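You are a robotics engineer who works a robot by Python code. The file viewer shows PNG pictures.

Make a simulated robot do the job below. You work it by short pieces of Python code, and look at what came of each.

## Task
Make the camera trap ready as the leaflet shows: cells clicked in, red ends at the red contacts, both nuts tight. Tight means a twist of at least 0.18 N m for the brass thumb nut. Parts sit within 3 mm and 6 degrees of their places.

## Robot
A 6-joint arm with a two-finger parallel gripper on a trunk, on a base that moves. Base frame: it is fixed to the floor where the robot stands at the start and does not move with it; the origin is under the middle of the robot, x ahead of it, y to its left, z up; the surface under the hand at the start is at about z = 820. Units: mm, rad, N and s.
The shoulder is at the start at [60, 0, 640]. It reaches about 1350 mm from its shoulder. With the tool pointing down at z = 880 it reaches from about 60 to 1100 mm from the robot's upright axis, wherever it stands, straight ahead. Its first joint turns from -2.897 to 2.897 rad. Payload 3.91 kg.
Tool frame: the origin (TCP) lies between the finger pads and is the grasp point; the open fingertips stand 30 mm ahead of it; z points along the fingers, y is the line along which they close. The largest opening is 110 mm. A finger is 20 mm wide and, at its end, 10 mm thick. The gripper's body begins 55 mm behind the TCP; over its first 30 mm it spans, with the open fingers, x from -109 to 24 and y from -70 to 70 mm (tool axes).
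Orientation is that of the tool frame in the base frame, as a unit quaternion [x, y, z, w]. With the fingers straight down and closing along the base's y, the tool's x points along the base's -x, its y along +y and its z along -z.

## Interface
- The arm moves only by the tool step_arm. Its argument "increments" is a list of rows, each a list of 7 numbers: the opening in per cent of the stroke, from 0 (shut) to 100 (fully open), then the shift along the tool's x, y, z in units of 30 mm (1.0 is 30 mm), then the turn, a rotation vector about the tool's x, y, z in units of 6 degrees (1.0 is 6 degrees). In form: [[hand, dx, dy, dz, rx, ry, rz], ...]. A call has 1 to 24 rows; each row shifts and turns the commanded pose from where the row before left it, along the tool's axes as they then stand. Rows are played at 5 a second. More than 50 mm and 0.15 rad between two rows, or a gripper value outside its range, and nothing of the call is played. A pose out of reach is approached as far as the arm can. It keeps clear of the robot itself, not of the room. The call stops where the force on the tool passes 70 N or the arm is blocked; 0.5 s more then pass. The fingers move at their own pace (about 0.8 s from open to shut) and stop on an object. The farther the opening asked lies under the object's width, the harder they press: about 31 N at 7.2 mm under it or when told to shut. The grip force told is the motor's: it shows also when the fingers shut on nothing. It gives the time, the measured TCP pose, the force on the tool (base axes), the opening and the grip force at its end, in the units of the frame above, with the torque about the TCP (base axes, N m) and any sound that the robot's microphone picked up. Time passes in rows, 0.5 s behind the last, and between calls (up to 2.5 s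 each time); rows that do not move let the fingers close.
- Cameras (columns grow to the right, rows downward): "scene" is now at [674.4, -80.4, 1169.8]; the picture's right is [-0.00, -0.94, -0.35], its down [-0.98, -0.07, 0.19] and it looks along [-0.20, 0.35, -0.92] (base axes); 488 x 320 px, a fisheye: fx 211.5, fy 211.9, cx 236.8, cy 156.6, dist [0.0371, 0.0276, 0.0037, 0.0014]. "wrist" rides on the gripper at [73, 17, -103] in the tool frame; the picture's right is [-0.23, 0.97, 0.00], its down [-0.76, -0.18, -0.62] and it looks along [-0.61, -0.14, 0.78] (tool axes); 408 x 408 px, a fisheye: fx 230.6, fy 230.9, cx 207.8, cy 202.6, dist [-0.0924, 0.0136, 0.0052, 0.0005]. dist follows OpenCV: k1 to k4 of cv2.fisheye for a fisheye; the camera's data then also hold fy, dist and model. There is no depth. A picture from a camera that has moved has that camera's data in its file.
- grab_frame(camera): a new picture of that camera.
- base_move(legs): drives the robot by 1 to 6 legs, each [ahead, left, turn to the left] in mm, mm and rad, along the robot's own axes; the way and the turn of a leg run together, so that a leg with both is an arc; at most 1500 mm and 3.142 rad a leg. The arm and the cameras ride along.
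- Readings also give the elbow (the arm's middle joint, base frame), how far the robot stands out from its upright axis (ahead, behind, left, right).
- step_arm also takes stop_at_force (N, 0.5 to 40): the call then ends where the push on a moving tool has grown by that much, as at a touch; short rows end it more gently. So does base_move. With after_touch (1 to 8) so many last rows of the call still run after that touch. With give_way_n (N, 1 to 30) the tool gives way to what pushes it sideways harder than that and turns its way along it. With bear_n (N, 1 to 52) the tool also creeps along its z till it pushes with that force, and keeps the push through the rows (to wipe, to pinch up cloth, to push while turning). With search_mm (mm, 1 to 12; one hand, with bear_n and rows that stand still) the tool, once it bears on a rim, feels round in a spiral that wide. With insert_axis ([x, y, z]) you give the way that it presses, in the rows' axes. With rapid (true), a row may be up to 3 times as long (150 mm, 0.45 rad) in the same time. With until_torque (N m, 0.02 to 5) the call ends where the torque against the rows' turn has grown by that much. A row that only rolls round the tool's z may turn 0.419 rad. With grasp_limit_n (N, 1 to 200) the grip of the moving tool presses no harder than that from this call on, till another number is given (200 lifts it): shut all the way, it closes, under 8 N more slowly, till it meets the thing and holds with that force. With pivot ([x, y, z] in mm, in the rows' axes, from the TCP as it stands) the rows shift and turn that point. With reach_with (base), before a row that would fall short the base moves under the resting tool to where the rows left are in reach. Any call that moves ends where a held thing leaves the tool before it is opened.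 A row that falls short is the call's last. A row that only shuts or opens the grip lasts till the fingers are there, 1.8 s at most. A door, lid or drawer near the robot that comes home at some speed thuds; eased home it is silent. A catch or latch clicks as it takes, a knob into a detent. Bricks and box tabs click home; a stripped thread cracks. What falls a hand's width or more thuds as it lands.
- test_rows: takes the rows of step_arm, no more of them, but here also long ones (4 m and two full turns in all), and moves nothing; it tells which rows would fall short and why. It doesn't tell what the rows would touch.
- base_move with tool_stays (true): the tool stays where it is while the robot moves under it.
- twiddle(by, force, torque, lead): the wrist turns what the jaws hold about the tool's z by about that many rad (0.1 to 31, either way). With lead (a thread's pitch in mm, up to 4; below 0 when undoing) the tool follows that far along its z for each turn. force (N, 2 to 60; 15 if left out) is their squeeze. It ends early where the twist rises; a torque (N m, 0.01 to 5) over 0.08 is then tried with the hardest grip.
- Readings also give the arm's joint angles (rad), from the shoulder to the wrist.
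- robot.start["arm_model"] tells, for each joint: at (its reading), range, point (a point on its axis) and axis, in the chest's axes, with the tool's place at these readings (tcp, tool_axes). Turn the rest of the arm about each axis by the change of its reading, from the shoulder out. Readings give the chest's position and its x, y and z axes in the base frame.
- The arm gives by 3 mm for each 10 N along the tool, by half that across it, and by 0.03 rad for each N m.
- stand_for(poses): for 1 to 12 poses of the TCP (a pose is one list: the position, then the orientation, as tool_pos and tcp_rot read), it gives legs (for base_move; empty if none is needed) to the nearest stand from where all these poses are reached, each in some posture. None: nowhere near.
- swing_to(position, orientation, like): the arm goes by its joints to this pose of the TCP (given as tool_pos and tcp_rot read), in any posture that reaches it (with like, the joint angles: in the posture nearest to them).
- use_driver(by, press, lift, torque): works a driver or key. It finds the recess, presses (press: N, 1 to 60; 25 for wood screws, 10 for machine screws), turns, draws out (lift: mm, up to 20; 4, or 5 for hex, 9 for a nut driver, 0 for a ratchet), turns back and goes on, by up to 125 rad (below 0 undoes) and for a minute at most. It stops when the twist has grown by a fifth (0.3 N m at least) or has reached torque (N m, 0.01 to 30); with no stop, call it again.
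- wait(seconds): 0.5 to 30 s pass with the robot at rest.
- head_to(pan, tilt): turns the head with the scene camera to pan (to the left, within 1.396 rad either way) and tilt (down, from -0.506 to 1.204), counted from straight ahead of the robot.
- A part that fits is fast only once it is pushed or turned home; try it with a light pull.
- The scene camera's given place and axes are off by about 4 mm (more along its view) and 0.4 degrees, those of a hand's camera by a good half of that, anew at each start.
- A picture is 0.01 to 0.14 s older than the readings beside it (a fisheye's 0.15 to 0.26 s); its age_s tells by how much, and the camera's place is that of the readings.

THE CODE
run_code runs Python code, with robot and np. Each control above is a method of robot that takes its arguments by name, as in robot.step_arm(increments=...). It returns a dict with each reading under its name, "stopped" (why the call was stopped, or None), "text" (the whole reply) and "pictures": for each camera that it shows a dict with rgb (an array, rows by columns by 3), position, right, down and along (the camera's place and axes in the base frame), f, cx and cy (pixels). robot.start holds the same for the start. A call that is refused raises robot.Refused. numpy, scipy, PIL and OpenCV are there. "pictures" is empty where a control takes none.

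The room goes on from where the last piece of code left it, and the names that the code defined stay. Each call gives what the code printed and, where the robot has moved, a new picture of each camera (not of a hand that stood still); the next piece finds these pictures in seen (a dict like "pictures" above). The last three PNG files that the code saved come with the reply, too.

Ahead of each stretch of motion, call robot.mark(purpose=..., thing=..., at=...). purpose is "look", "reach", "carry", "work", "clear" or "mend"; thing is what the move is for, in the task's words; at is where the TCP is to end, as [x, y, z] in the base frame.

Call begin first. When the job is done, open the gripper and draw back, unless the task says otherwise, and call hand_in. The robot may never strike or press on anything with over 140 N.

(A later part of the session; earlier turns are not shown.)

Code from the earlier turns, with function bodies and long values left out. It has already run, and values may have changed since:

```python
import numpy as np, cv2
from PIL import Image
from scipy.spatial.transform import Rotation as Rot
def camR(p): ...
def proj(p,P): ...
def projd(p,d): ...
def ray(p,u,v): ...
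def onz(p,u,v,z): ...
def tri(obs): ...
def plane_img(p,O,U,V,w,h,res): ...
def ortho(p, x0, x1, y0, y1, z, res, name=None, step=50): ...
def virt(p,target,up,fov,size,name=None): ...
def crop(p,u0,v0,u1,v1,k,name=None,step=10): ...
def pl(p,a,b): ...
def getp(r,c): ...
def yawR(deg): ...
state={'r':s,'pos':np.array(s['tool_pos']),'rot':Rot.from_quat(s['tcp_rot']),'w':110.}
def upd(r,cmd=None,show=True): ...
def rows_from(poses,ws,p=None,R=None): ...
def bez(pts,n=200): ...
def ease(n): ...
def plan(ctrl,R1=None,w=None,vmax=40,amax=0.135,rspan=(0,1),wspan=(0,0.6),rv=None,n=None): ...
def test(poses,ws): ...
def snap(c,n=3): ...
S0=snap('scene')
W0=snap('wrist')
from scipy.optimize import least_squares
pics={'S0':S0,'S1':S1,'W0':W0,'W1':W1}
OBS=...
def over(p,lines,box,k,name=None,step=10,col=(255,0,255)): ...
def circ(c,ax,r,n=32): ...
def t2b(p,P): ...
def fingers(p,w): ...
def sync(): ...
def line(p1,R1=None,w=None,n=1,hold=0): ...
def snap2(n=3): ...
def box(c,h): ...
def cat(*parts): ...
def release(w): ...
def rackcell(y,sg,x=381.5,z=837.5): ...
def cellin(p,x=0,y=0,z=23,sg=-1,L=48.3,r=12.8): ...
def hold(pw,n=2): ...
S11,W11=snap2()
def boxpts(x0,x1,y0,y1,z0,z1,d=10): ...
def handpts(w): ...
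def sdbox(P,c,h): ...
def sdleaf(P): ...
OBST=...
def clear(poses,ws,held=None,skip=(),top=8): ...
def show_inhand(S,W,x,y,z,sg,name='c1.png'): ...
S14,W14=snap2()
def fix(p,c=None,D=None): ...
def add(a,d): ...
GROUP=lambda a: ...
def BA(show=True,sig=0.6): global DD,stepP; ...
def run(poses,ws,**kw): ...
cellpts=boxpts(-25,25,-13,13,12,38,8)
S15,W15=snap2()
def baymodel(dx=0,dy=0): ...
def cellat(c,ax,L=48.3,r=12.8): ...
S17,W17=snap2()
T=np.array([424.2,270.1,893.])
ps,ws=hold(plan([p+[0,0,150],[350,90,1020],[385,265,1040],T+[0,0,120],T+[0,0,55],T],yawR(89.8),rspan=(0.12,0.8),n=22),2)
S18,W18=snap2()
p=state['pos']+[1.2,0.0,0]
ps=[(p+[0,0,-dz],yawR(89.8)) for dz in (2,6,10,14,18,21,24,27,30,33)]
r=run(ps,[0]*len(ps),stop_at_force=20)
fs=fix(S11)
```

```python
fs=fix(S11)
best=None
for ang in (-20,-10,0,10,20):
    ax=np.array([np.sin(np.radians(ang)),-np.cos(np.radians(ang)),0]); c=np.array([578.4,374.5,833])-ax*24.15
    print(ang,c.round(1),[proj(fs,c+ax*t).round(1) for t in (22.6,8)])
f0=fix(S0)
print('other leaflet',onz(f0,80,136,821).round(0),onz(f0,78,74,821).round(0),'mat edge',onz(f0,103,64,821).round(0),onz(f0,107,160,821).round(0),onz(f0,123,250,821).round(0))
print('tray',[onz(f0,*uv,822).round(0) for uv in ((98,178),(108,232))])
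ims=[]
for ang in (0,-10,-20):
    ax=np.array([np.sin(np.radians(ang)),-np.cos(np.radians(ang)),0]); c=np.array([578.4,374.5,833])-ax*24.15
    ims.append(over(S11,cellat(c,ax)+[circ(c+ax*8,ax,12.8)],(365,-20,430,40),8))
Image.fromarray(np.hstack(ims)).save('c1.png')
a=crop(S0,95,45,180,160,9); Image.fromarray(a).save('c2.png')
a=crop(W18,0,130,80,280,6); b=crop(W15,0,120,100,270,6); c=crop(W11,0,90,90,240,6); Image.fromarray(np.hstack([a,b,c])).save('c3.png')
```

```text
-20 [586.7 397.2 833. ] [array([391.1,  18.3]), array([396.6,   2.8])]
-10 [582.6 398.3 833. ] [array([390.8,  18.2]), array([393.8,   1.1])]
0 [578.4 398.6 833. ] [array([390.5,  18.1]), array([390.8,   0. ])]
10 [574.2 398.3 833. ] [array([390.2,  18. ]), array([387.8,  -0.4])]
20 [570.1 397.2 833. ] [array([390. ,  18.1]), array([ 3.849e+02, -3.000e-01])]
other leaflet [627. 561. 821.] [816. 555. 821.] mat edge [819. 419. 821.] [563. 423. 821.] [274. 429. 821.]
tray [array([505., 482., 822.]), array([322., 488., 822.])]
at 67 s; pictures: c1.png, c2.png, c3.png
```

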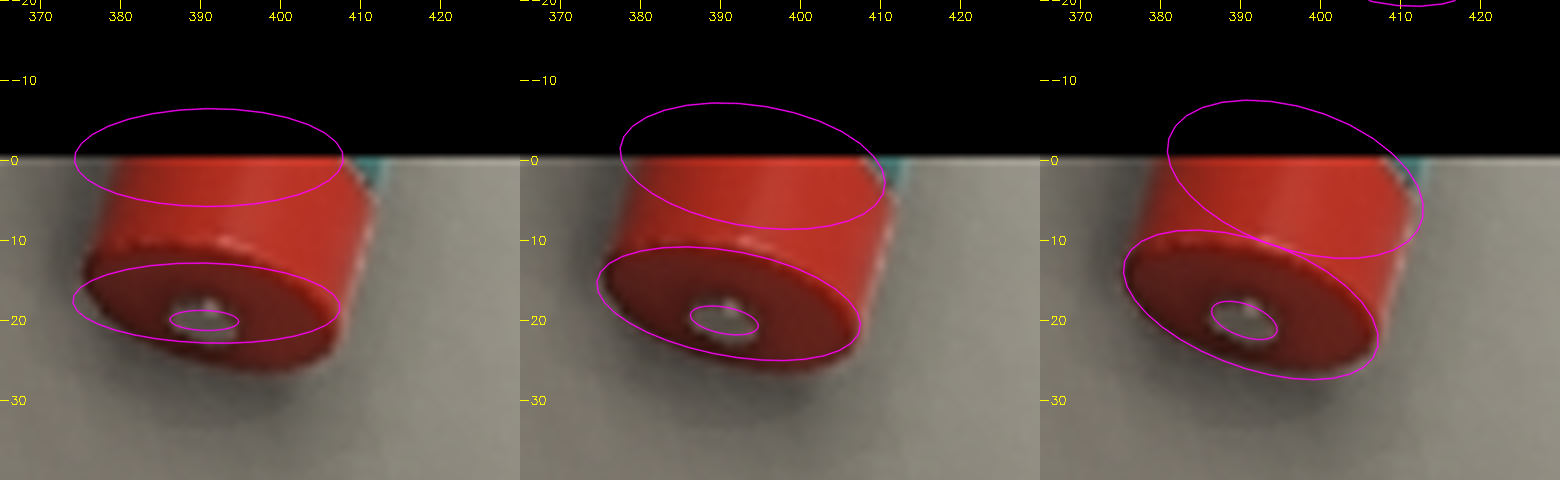

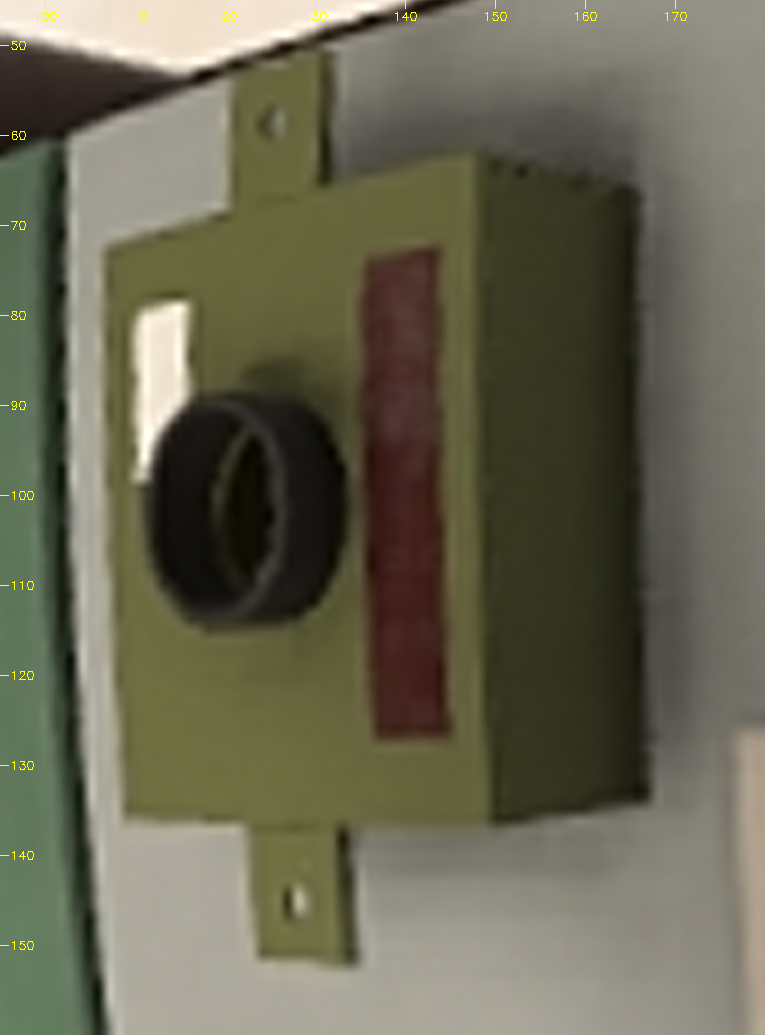

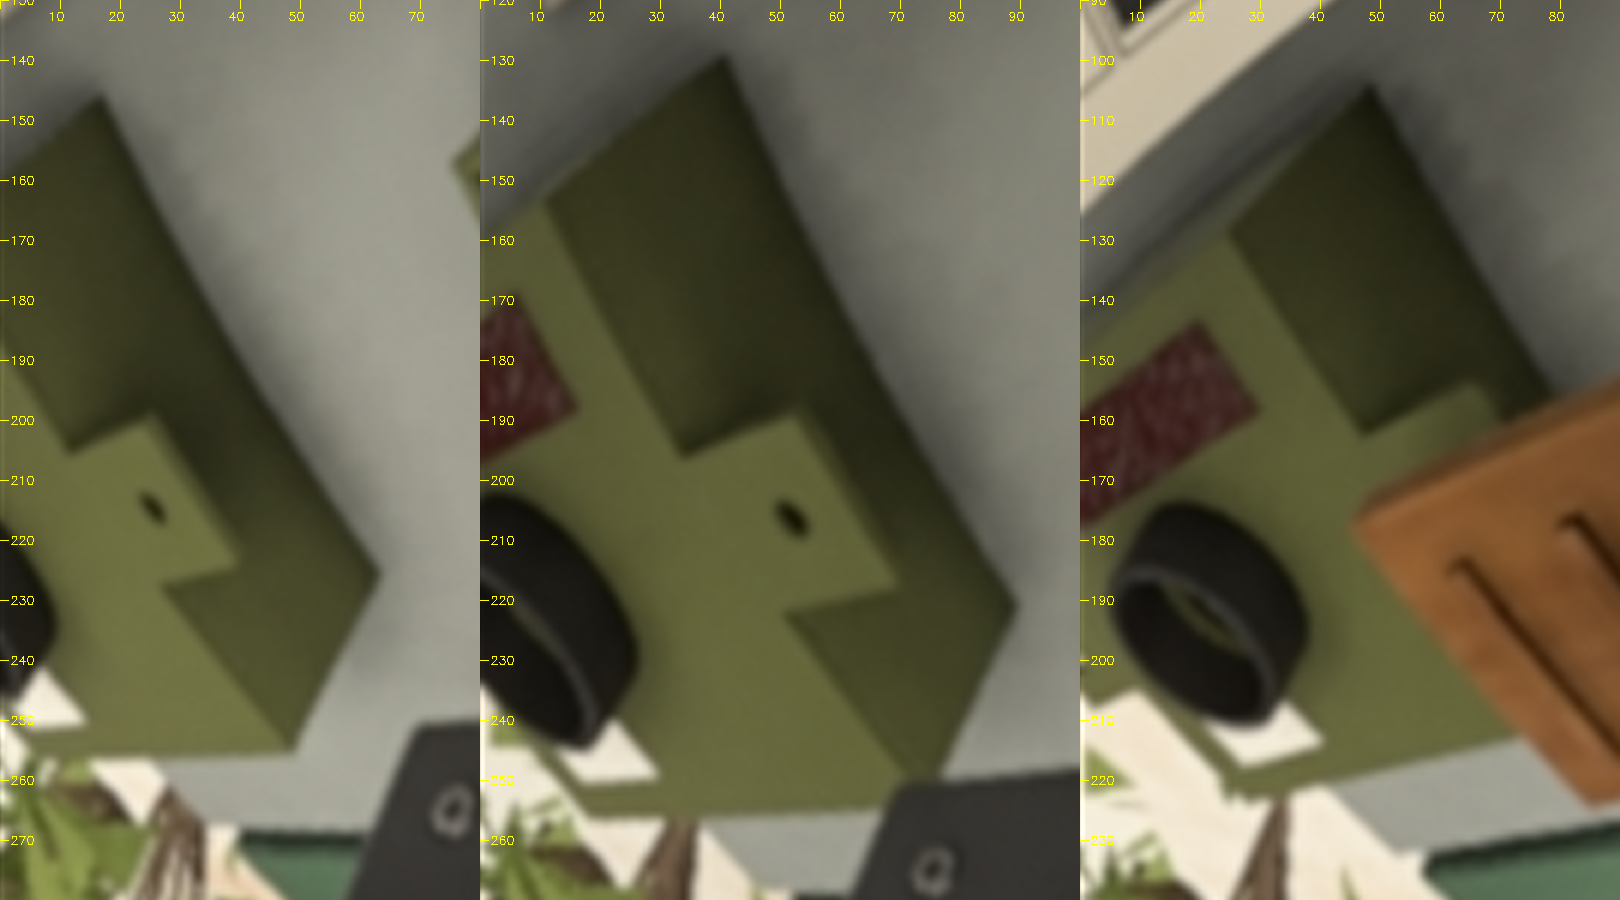

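```python
pics.update(S15=S15,W15=W15,S18=S18,W18=W18)
add('S0',{'cvT--':(149.4,136.9),'cvB--':(167.4,134),'cvT-+':(108.8,135.8),'cvH-':(127.9,145.1)})
add('W15',{'cvT--':(10,153),'cvB--':(41,129),'cvH-':(52,206.5),'cvB-+':(90,221)})
add('W18',{'cvB--':(17,145.5),'cvH-':(25.5,214.7),'cvB-+':(63.7,225.7),'cvT-+':(49,255.5)})
add('W11',{'cvT--':(24.5,128.5),'cvB--':(48.5,104)})
for n in ('cvT--','cvB--','cvT-+','cvH-'): 
    X,e=tri([(fix(pics[a]),u,v) for a,u,v in OBS[n]]); print(n,X.round(1),e)
OBST['cover']=lambda P:np.minimum(np.minimum(sdbox(P,[705,266,849],[69,64,29]),sdbox(P,[705,266,876],[101,16,2])),sdbox(P,[705,266,886],[26,26,12]))
robot.mark(purpose='clear',thing='third cell',at=[424,270,930])
release(33)
T=np.array([585.,397.7,900]); R1=yawR(-106)
robot.mark(purpose='mend',thing='fourth cell',at=[585,397.7,858])
p=state['pos']
rv=np.array([0,0,np.radians(-106-89.8)])
ps,ws=hold(plan([p+[0,0,140],[440,330,1030],T+[0,0,110],T],R1,w=48,wspan=(0.3,1),rspan=(0.2,0.97),rv=rv,amax=0.148),1)
print(len(ps)); clear(ps,ws); test(ps,ws)
```

```text
cvT-- [634.6 203.6 870.4] [array([0.1, 0.1]), array([-0. ,  0.8]), array([-0.1, -0.4])]
cvB-- [634.9 203.8 816.6] [array([-0.1, -0.1]), array([-0.1,  0.3]), array([-0.2,  0.1]), array([ 0.5, -0.7])]
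cvT-+ [635.2 334.5 869.1] [array([0.2, 0. ]), array([0. , 0.5])]
cvH- [616.6 268.9 869.6] [array([0.1, 0. ]), array([0.2, 0.4]), array([-0.2, -0. ])]
t 67.7 pos [422.5, 270.6, 869.2] ypr [90.    0.16  0.  ] F [0.2, -0.9, 0.3] T [0.01, 0.02, 0.01] w 32.7 g 0.1 stop: None
   > mean force: [0.2, 0.45, -0.44]
   > joints allow a turn about the tool's z of: [3.84, -2.094]
40
clearance: body/stud2 5@0, head/stud2 8@1, fing/table 20@0, fing/wall- 22@0, wcam/stud1 28@0, body/stud1 31@0, head/wall+ 34@0, fing/stud1 40@0
every row is in reach
at 68 s; pictures: scene, wrist
```

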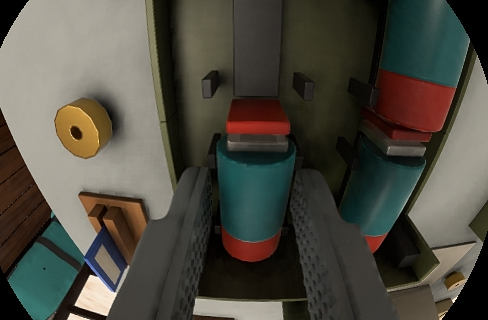

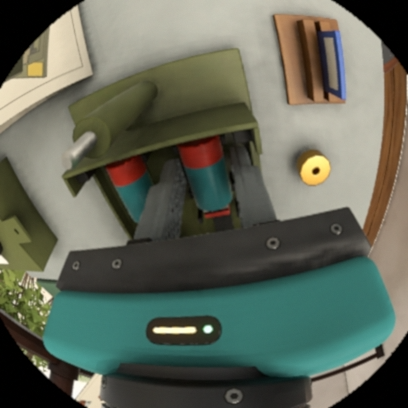

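```python
def plan2(ctrl,R1,n,i0,i1,w=None,iw=0,rv=None):
    """Bezier path in n rows; the turn runs evenly from row i0 to row i1"""
    ps,_=plan(ctrl,R1,n=n); Ra=state['rot']
    if rv is None: rv=(R1*Ra.inv()).as_rotvec()
    f=np.clip((np.arange(1,n+1)-i0)/(i1-i0),0,1)
    w=state['w'] if w is None else w
    return [(p,Rot.from_rotvec(rv*x)*Ra) for (p,_),x in zip(ps,f)],[state['w'] if i<iw else w for i in range(n)]
p=state['pos']
ps,ws=hold(plan2([p+[0,0,190],[440,330,1030],T+[0,0,110],T],R1,28,4,28,w=48,iw=8,rv=rv),2)
print(np.array([p for p,_ in ps]).round(0).tolist()); clear(ps,ws)
r=run(ps,ws)
S20,W20=snap2()
ax=np.array([-0.276,-0.961,0]); L_=cellat([585.1,397.7,833],ax)
a=over(S20,L_+fingers(S20,48),(170,70,350,240),5); b=over(W20,L_+fingers(W20,48),(150,90,270,211.5),7)
Image.fromarray(np.hstack([a[:850],b[:850]])).save('c1.png')
```

```text
[[425.0, 270.0, 873.0], [425.0, 270.0, 879.0], [425.0, 270.0, 886.0], [426.0, 271.0, 896.0], [426.0, 271.0, 908.0], [426.0, 272.0, 922.0], [427.0, 274.0, 938.0], [429.0, 277.0, 955.0], [431.0, 281.0, 971.0], [435.0, 287.0, 987.0], [442.0, 296.0, 1000.0], [452.0, 306.0, 1009.0], [463.0, 318.0, 1014.0], [476.0, 329.0, 1015.0], [490.0, 339.0, 1012.0], [503.0, 349.0, 1008.0], [516.0, 358.0, 1002.0], [529.0, 366.0, 994.0], [541.0, 374.0, 985.0], [553.0, 381.0, 975.0], [564.0, 387.0, 963.0], [572.0, 391.0, 950.0], [578.0, 394.0, 938.0], [582.0, 396.0, 926.0], [584.0, 397.0, 917.0], [585.0, 398.0, 909.0], [585.0, 398.0, 904.0], [585.0, 398.0, 900.0], [585.0, 398.0, 900.0], [585.0, 398.0, 900.0]]
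clearance: body/stud2 5@0, head/stud2 8@0, fing/table 20@0, fing/wall- 21@4, wcam/stud1 28@0, body/stud1 31@0, fing/stud1 33@5, head/wall+ 34@0
t 71.3 pos [487.7, 339.5, 1013.2] ypr [-0.   -0.11  0.11] F [-0.8, 0.1, -0.9] T [0.0, -0.01, 0.01] w 47.4 g 0.0 stop: None
   > joints allow a turn about the tool's z of: [2.269, -3.665]
t 75.2 pos [585.5, 397.9, 901.1] ypr [-1.0569e+02 -2.5000e-01 -5.0000e-02] F [0.0, -0.3, -0.2] T [0.01, 0.0, 0.0] w 47.4 g 0.0 stop: None
   > mean force: [-0.09, -0.17, -0.06]
   > joints allow a turn about the tool's z of: [0.524, -5.411]
tool est [584.8 397.4 899.7] dev [[0.6, 0.6, -1.4], [0.0, -0.6, 0.6], [-0.7, -0.0, 0.8]] cmd [585.  397.7 900. ]
at 75 s; pictures: scene, wrist, c1.png
```

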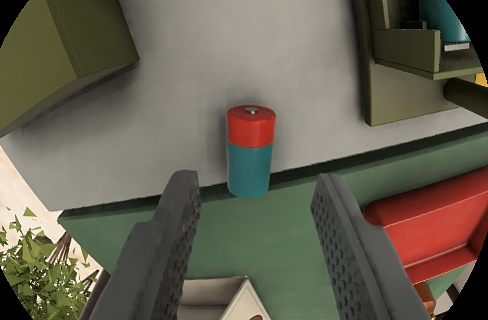

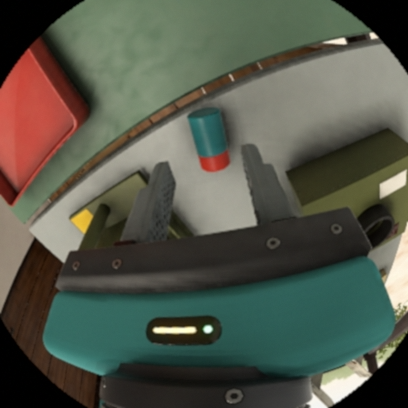

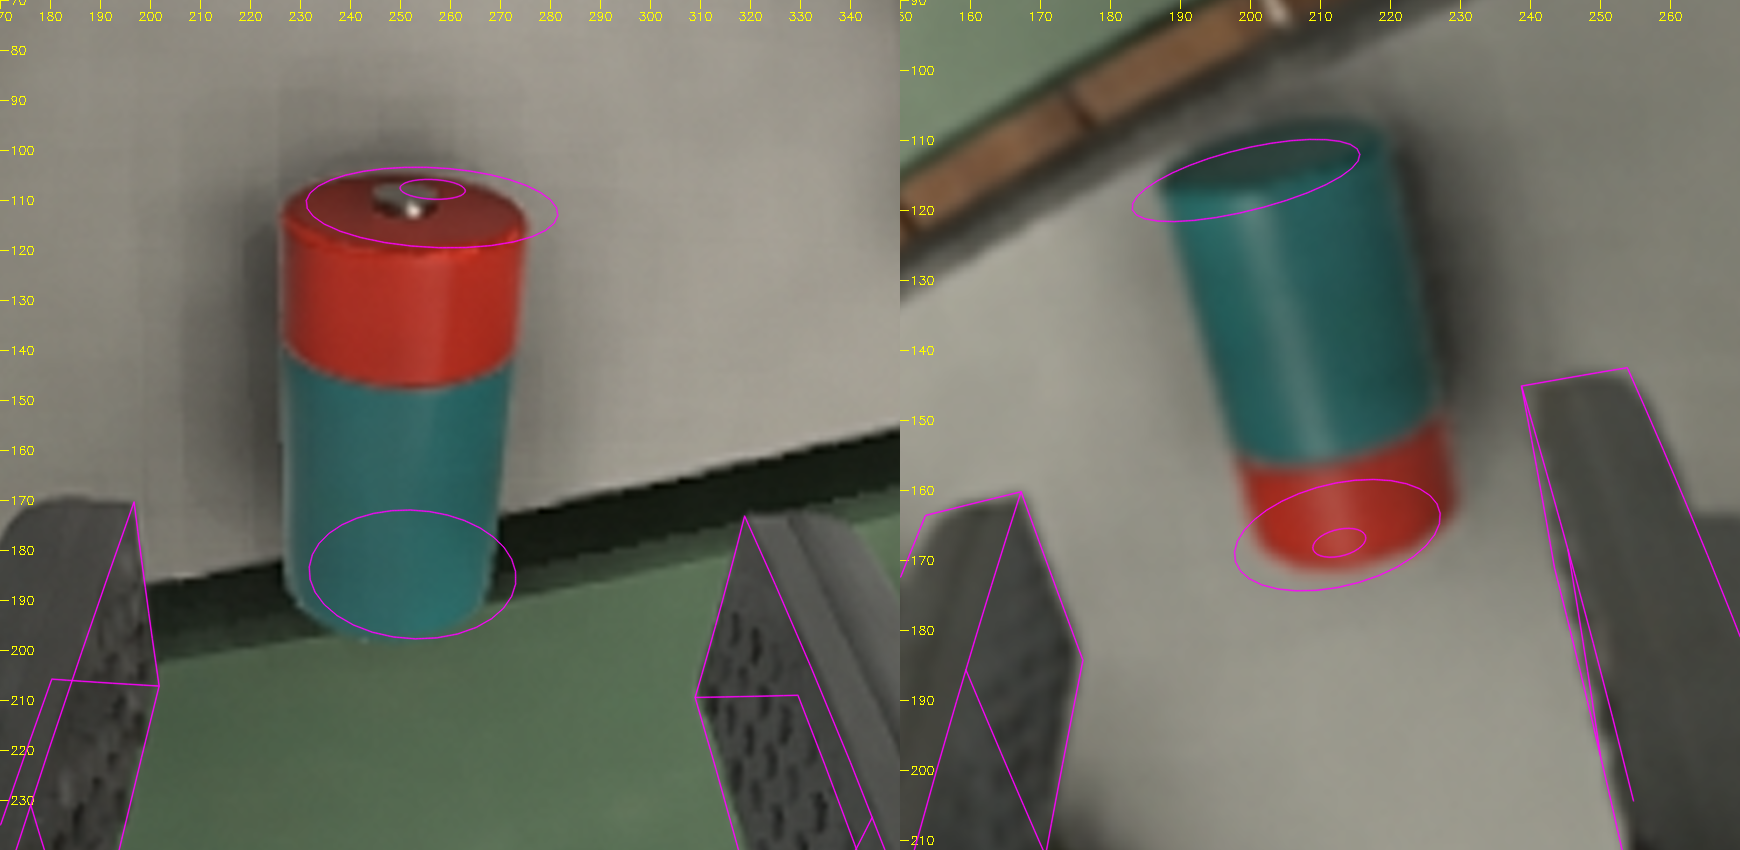

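```python
def f(x):
    ax=np.array([np.cos(x[3]),np.sin(x[3]),0])
    return np.r_[proj(fix(S20),x[:3]+ax*24.15)-[251,109],proj(fix(W20),x[:3]-ax*24.15)-[203.3,112]]
x=least_squares(f,[585,397,833,np.radians(-106)]).x; print(x[:3].round(1),np.degrees(x[3]))
T=np.array([x[0],x[1],x[2]+25.3]); R1=yawR(np.degrees(x[3])-0.2)
robot.mark(purpose='mend',thing='fourth cell',at=T.tolist())
ps,ws=hold(plan([T+[0,0,20],T],R1,w=40,vmax=18,rspan=(0,0.6)),2); clear(ps,ws,skip=('table',))
r=run(ps,ws)
S21,W21=snap2(); show_inhand(S21,W21,0,0,25.3,-1)
```

```text
[588.5 398.2 831. ] -106.98575682088703
clearance: head/cover 20@3, body/cover 33@3, body/wall+ 40@3, head/wall+ 41@3, fing/cover 50@3, body/stud2 50@3, fing/wall+ 54@1, body/leaf 68@1
t 76.5 pos [584.9, 399.5, 857.6] ypr [-1.0699e+02  1.6000e-01 -2.0000e-02] F [0.3, -0.2, -0.2] T [0.01, 0.0, 0.0] w 39.3 g 0.1 stop: None
   > mean force: [0.24, 0.35, -0.32]
   > joints allow a turn about the tool's z of: [0.349, -5.411]
tool est [584.9 398.  856.5] dev [[1.4, -0.4, -1.1], [-0.4, -0.2, 0.6], [-1.0, 0.7, 0.6]] cmd [588.5 398.2 856.3]
at 77 s; pictures: scene, wrist, c1.png
```

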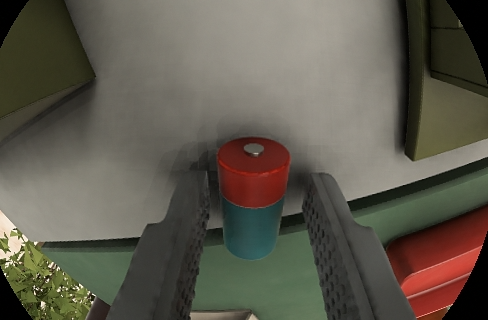

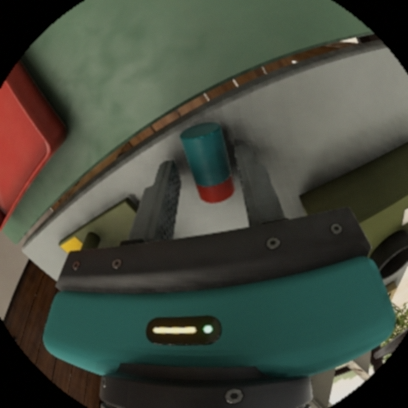

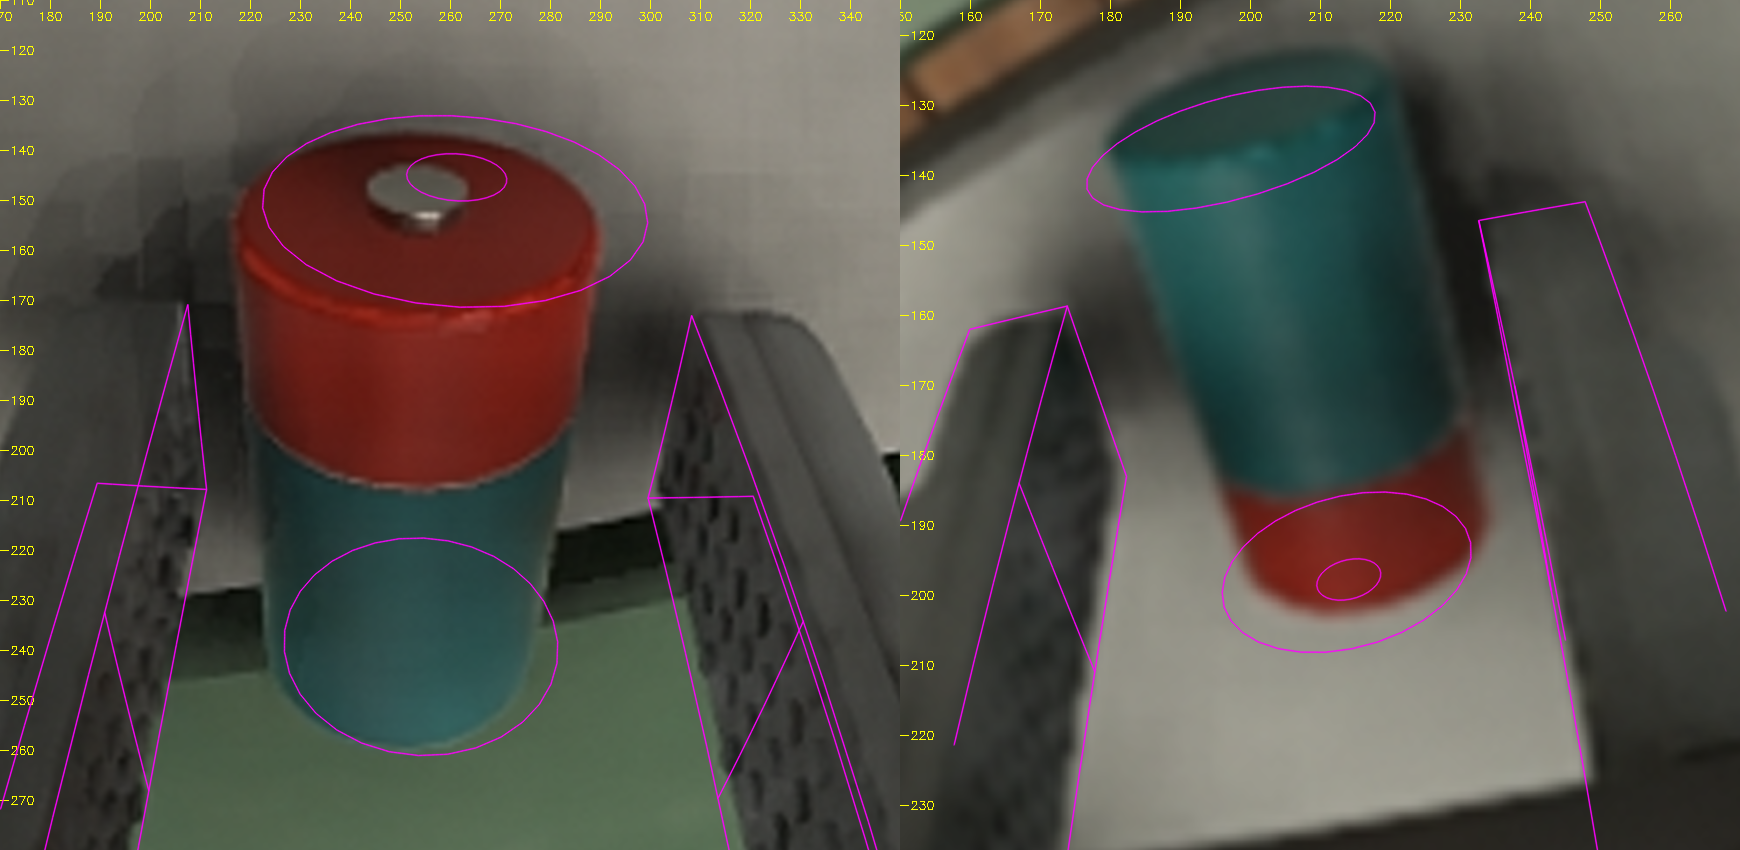

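```python
d=state['rot'].apply([2.0,2.6,3.2]); p=state['pos']+d
ps=[(p,state['rot'])]*3; r=run(ps,[40,40,0])
r2=state['r']
if r['gripper_width']>27 or r['grip_force']<25: r=release(0)
S22,W22=snap2(); show_inhand(S22,W22,0.5,0,25,-1)
```

```text
t 77.6 pos [587.5, 399.1, 853.3] ypr [-1.0699e+02  7.0000e-02 -9.0000e-02] F [-0.1, -0.2, 1.1] T [0.01, 0.01, -0.01] w 24.9 g 30.9 stop: None
   > mean force: [-0.12, 0.12, 0.04]
   > joints allow a turn about the tool's z of: [0.349, -5.411]
tool est [588.1 398.5 853. ] dev [[0.4, -0.7, -0.3], [-0.4, -0.1, 0.4], [0.0, 0.8, -0.1]] cmd [591.5 399.4 853.1]
at 78 s; pictures: scene, wrist, c1.png
```

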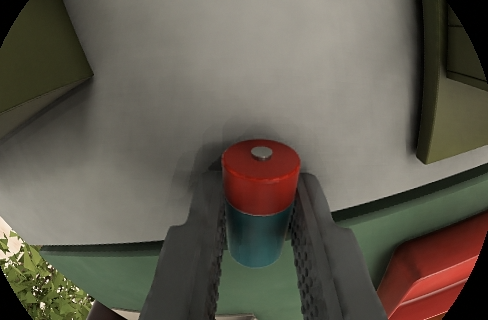

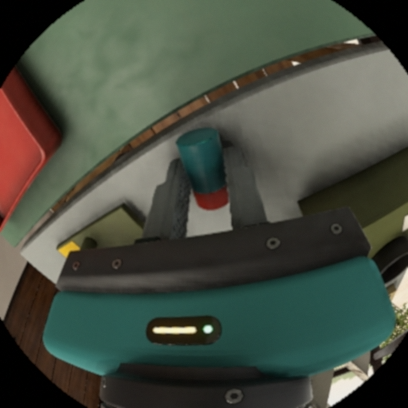

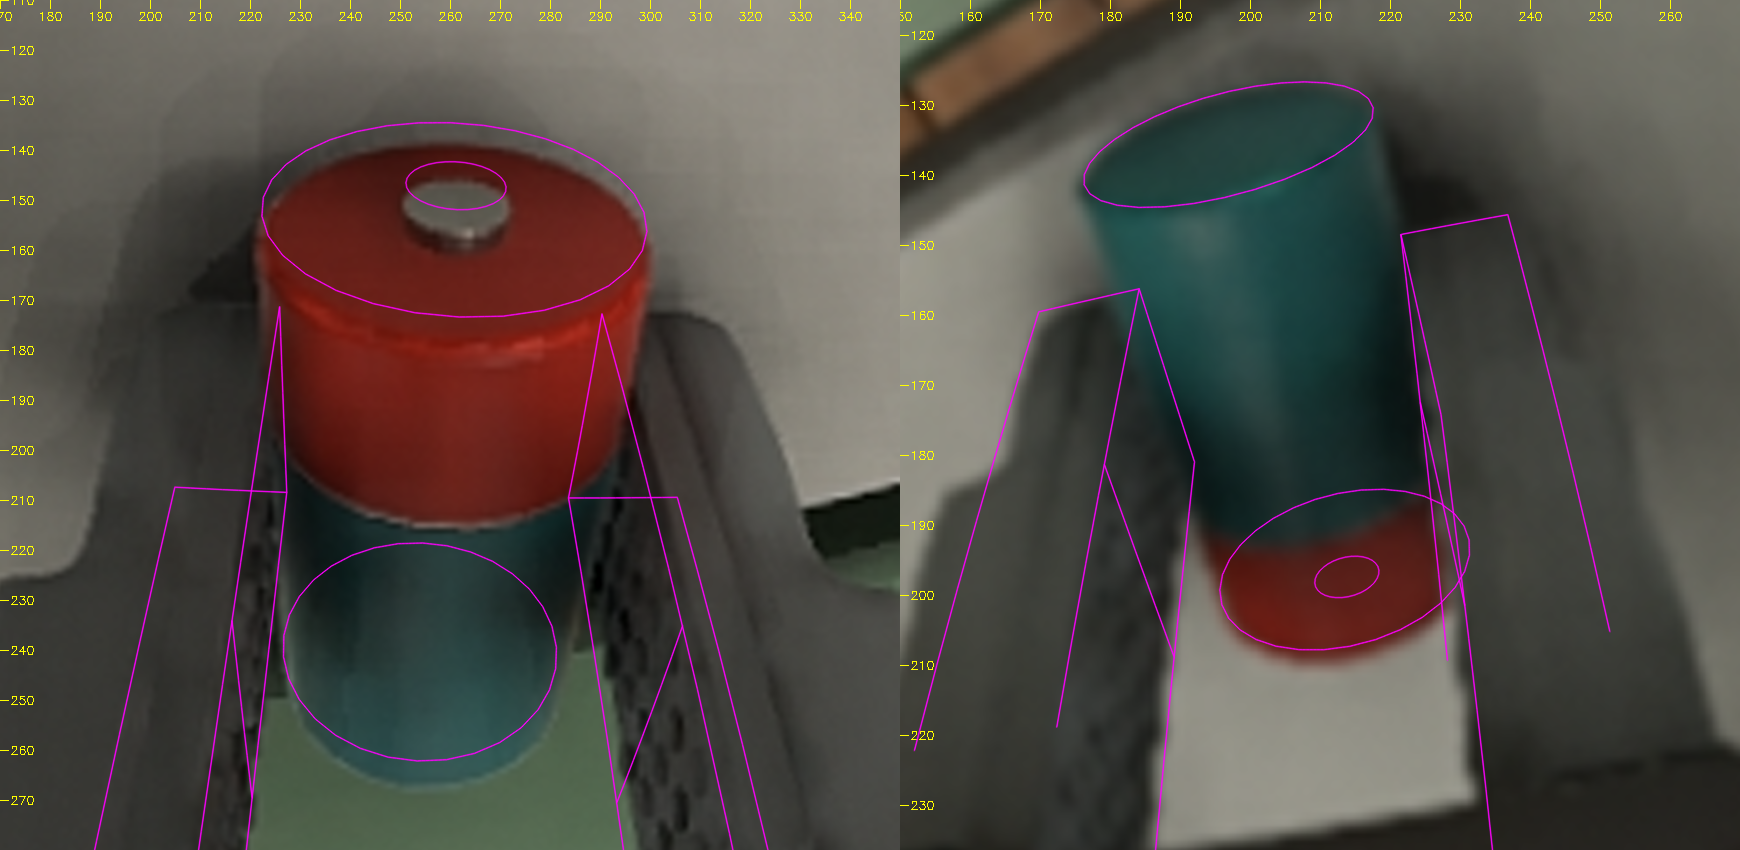

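```python
T=np.array([425.3,328.5,891.])
robot.mark(purpose='carry',thing='fourth cell',at=[423.3,328.3,891])
p=state['pos']
ps,ws=hold(plan([p+[0,0,110],[520,335,975],T+[0,0,80],T+[0,0,40],T],yawR(-90.1),rspan=(0.1,0.7),vmax=32),2)
print(len(ps)); clear(ps,[25]*len(ps),cellpts,skip=('table',))
r=run(ps,ws)
S23,W23=snap2()
over(S23,baymodel()+cellin(S23,1,0,22.6,-1),(120,40,380,280),5,'c1.png')
over(W23,baymodel()+cellin(W23,1,0,22.6,-1),(140,90,310,240),8,'c2.png')
```

```text
14
clearance: held/wall+ 7@10, head/stud1 14@11, held/stud2 16@7, head/cover 19@0, fing/wall+ 22@10, body/stud1 24@11, fing/stud2 31@7, body/cover 33@0
t 80.5 pos [422.1, 328.7, 891.3] ypr [-9.e+01  8.e-02 -8.e-02] F [0.1, 0.3, -1.2] T [0.01, 0.0, -0.03] w 24.9 g 31.1 stop: None
   > mean force: [-0.04, 0.05, -1.16]
   > joints allow a turn about the tool's z of: [0.698, -5.236]
tool est [422.8 328.6 890.8] dev [[0.1, -0.7, -0.5], [0.1, 0.2, 0.9], [-0.2, 0.5, -0.4]] cmd [425.3 328.5 891. ]
at 81 s; pictures: scene, wrist, c1.png, c2.png
```

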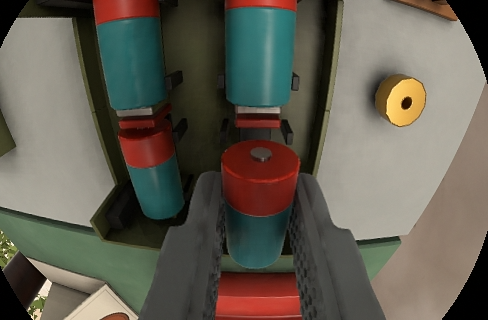

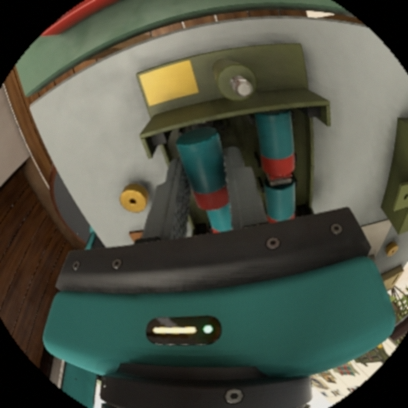

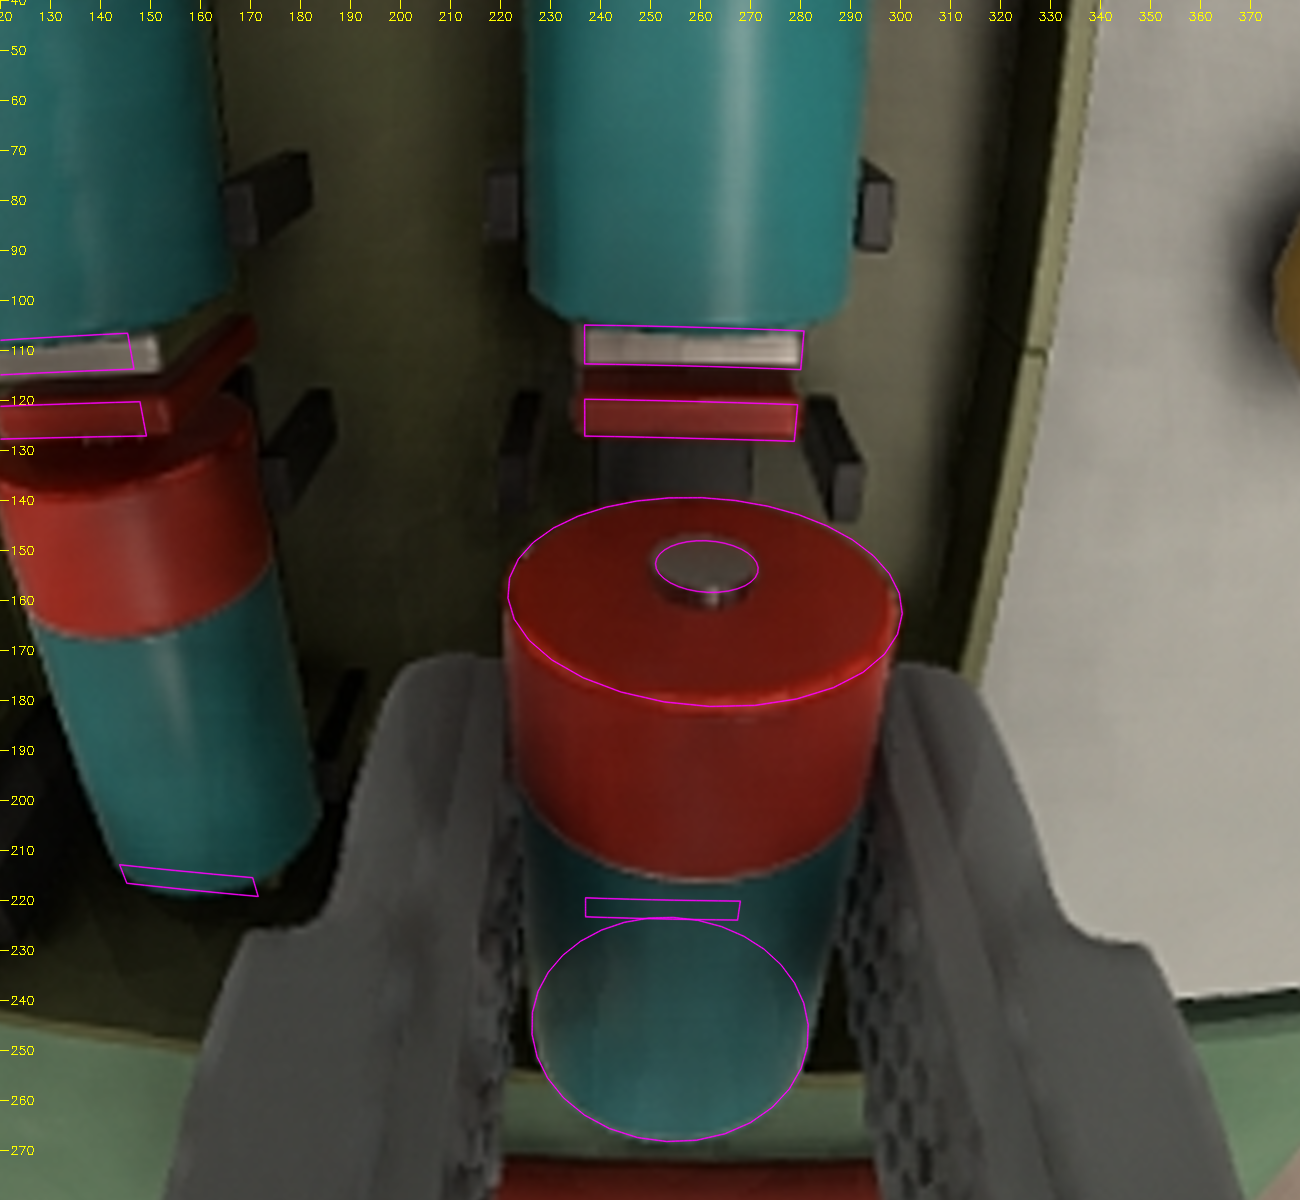

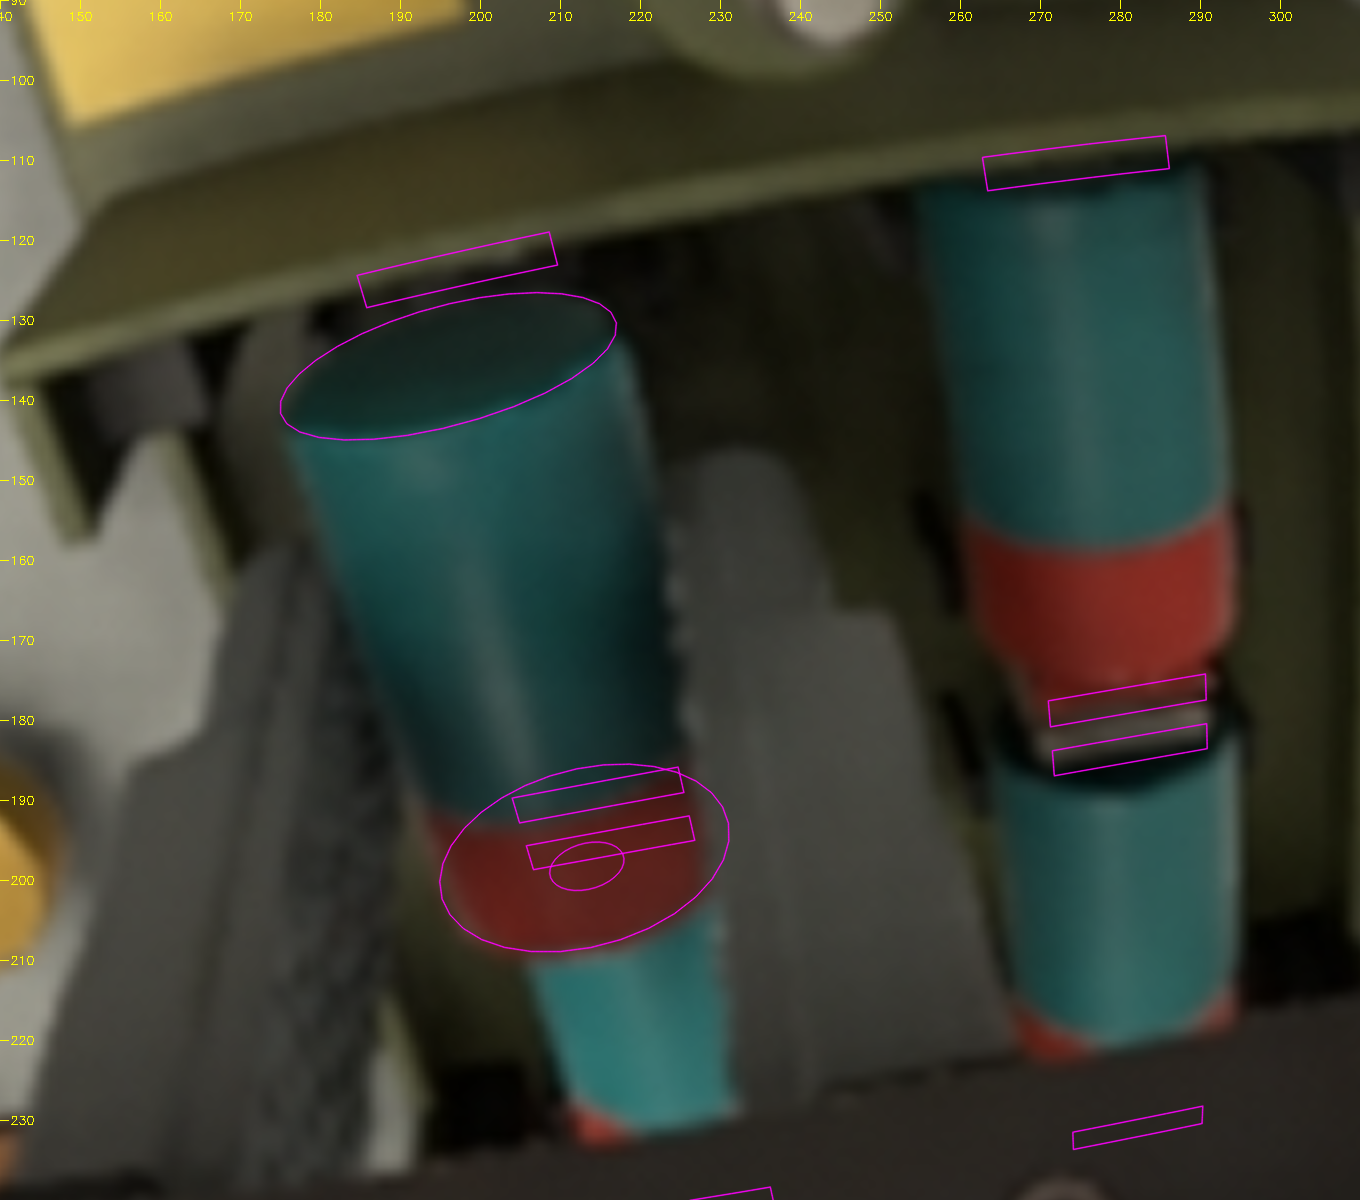

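```python
robot.mark(purpose='work',thing='fourth cell',at=[423.3,328.4,867])
p=state['pos']+[0.5,-0.3,0]
ps=[(p+[0,0,-dz],yawR(-90.1)) for dz in (2,6,10,14,18,21,24,27,30,33,35)]
r=run(ps,[0]*len(ps),stop_at_force=20)
S24,W24=snap2()
crop(S0,258,8,368,115,11,'c1.png')
crop(W0,205,165,290,205,12,'c2.png')
```

```text
t 83.3 pos [422.9, 328.3, 867.6] ypr [-90.     0.49   0.16] F [1.2, 3.3, 1.9] T [0.03, 0.03, 0.0] w 24.9 g 30.8 stop: stopped in row 11: the force on the tool changed by as much as was asked; the commanded pose now lies on the row's line, as far along as the tool got
   > joints allow a turn about the tool's z of: [0.698, -5.236]
   > heard: snap
   > stopped in row 11: the force on the tool changed by as much as was asked; the commanded pose now lies on the row's line, as far along as the tool got
tool est [423.5 328.  866.9] dev [[0.3, -0.6, -0.7], [0.3, -0.1, 0.5], [-0.6, 0.8, 0.2]] cmd [425.8 328.2 867.6]
at 83 s; pictures: scene, wrist, c1.png, c2.png
```

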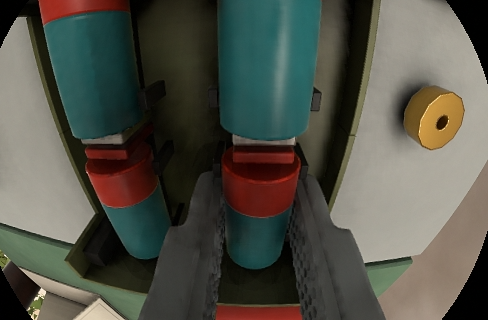

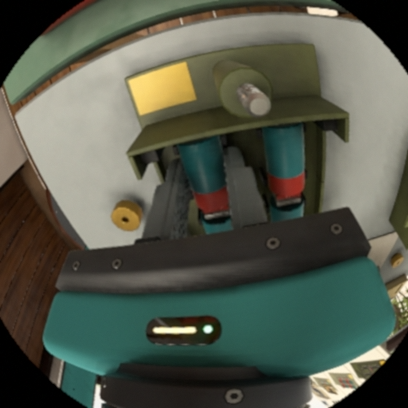

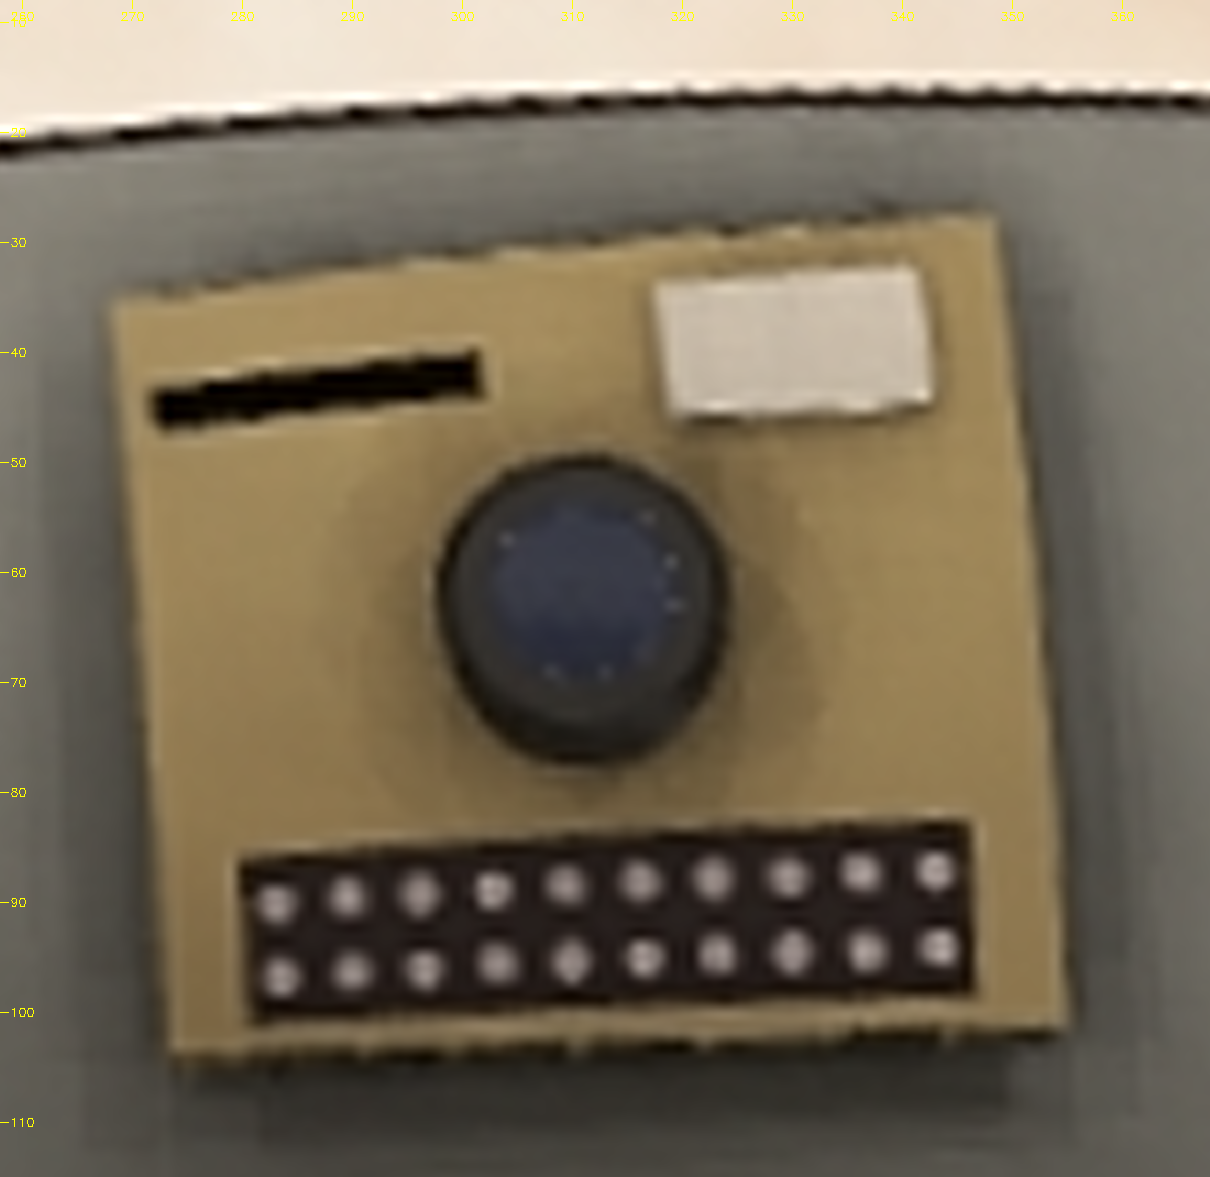

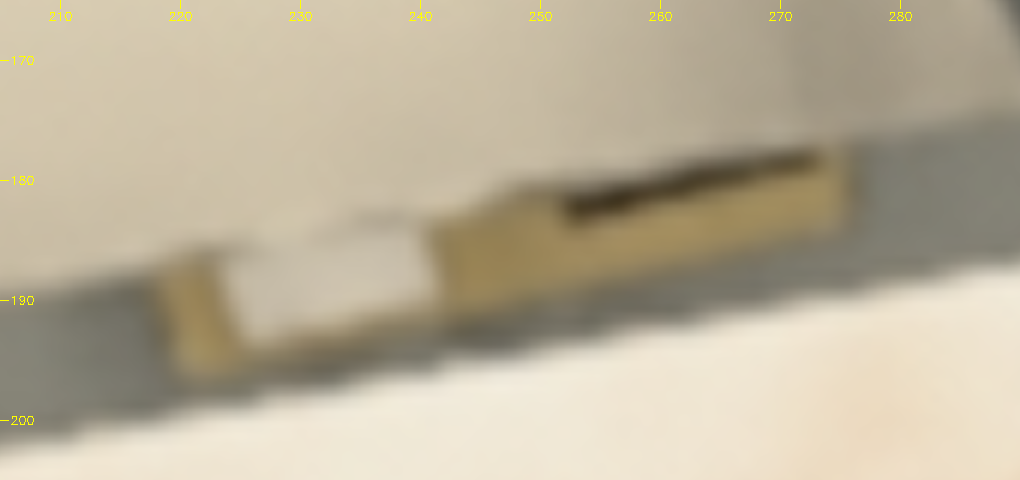

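```python
f0,fw0=fix(S0),fix(W0)
for n,a,b in (('b++',(268,35.3),(276,184.3)),('b+-',(348.4,27.5),(219.5,197)),('slot-',(301.8,42),(251.8,183))):
    X,e=tri([(f0,*a),(fw0,*b)]); print(n,X.round(1),e)
for z in (832,838):
    C=np.array([onz(f0,*uv,z) for uv in ((268,35.3),(348.4,27.5),(355.2,101.3),(273.5,103.7))]); print(z,C.round(1).tolist(),C.mean(0).round(1),np.linalg.norm(C-np.roll(C,1,0),axis=1).round(1))
for z in (850,855,860,865): print('lens top',z,onz(f0,310.8,61.3,z).round(1),np.linalg.norm(onz(f0,297.6,62,z)-onz(f0,324.2,62,z)).round(1))
def pl(p,a,b):
    n=np.cross(ray(p,*a),ray(p,*b)); n/=np.linalg.norm(n); return n,n@p['position']
a=crop(W0,70,140,408,230,5); Image.fromarray(a).save('c1.png')
a=crop(S0,30,170,488,280,3.8); Image.fromarray(a).save('c2.png')
a=crop(W14,50,170,408,300,4.6); Image.fromarray(a).save('c3.png')
```

```text
b++ [799.  -13.1 839.5] [array([0.7, 0. ]), array([0.5, 0. ])]
b+- [ 812.  -138.2  829.7] [array([ 1.2, -0.2]), array([ 0.8, -0.3])]
slot- [785.3 -65.  838.3] [array([ 0.7, -0. ]), array([ 0.5, -0.1])]
832 [[802.0, -10.3, 832.0], [810.6, -136.1, 832.0], [697.2, -144.2, 832.0], [689.7, -18.4, 832.0]] [749.9 -77.2 832. ] [112.6 126.  113.7 126. ]
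838 [[799.7, -11.6, 838.0], [808.1, -135.1, 838.0], [696.7, -143.0, 838.0], [689.4, -19.5, 838.0]] [748.5 -77.3 838. ] [110.5 123.7 111.7 123.7]
lens top 850 [751.6 -76.9 850. ] 38.4
lens top 855 [750.4 -77.  855. ] 37.8
lens top 860 [749.1 -77.1 860. ] 37.2
lens top 865 [747.9 -77.1 865. ] 36.6
at 83 s; pictures: c1.png, c2.png, c3.png
```

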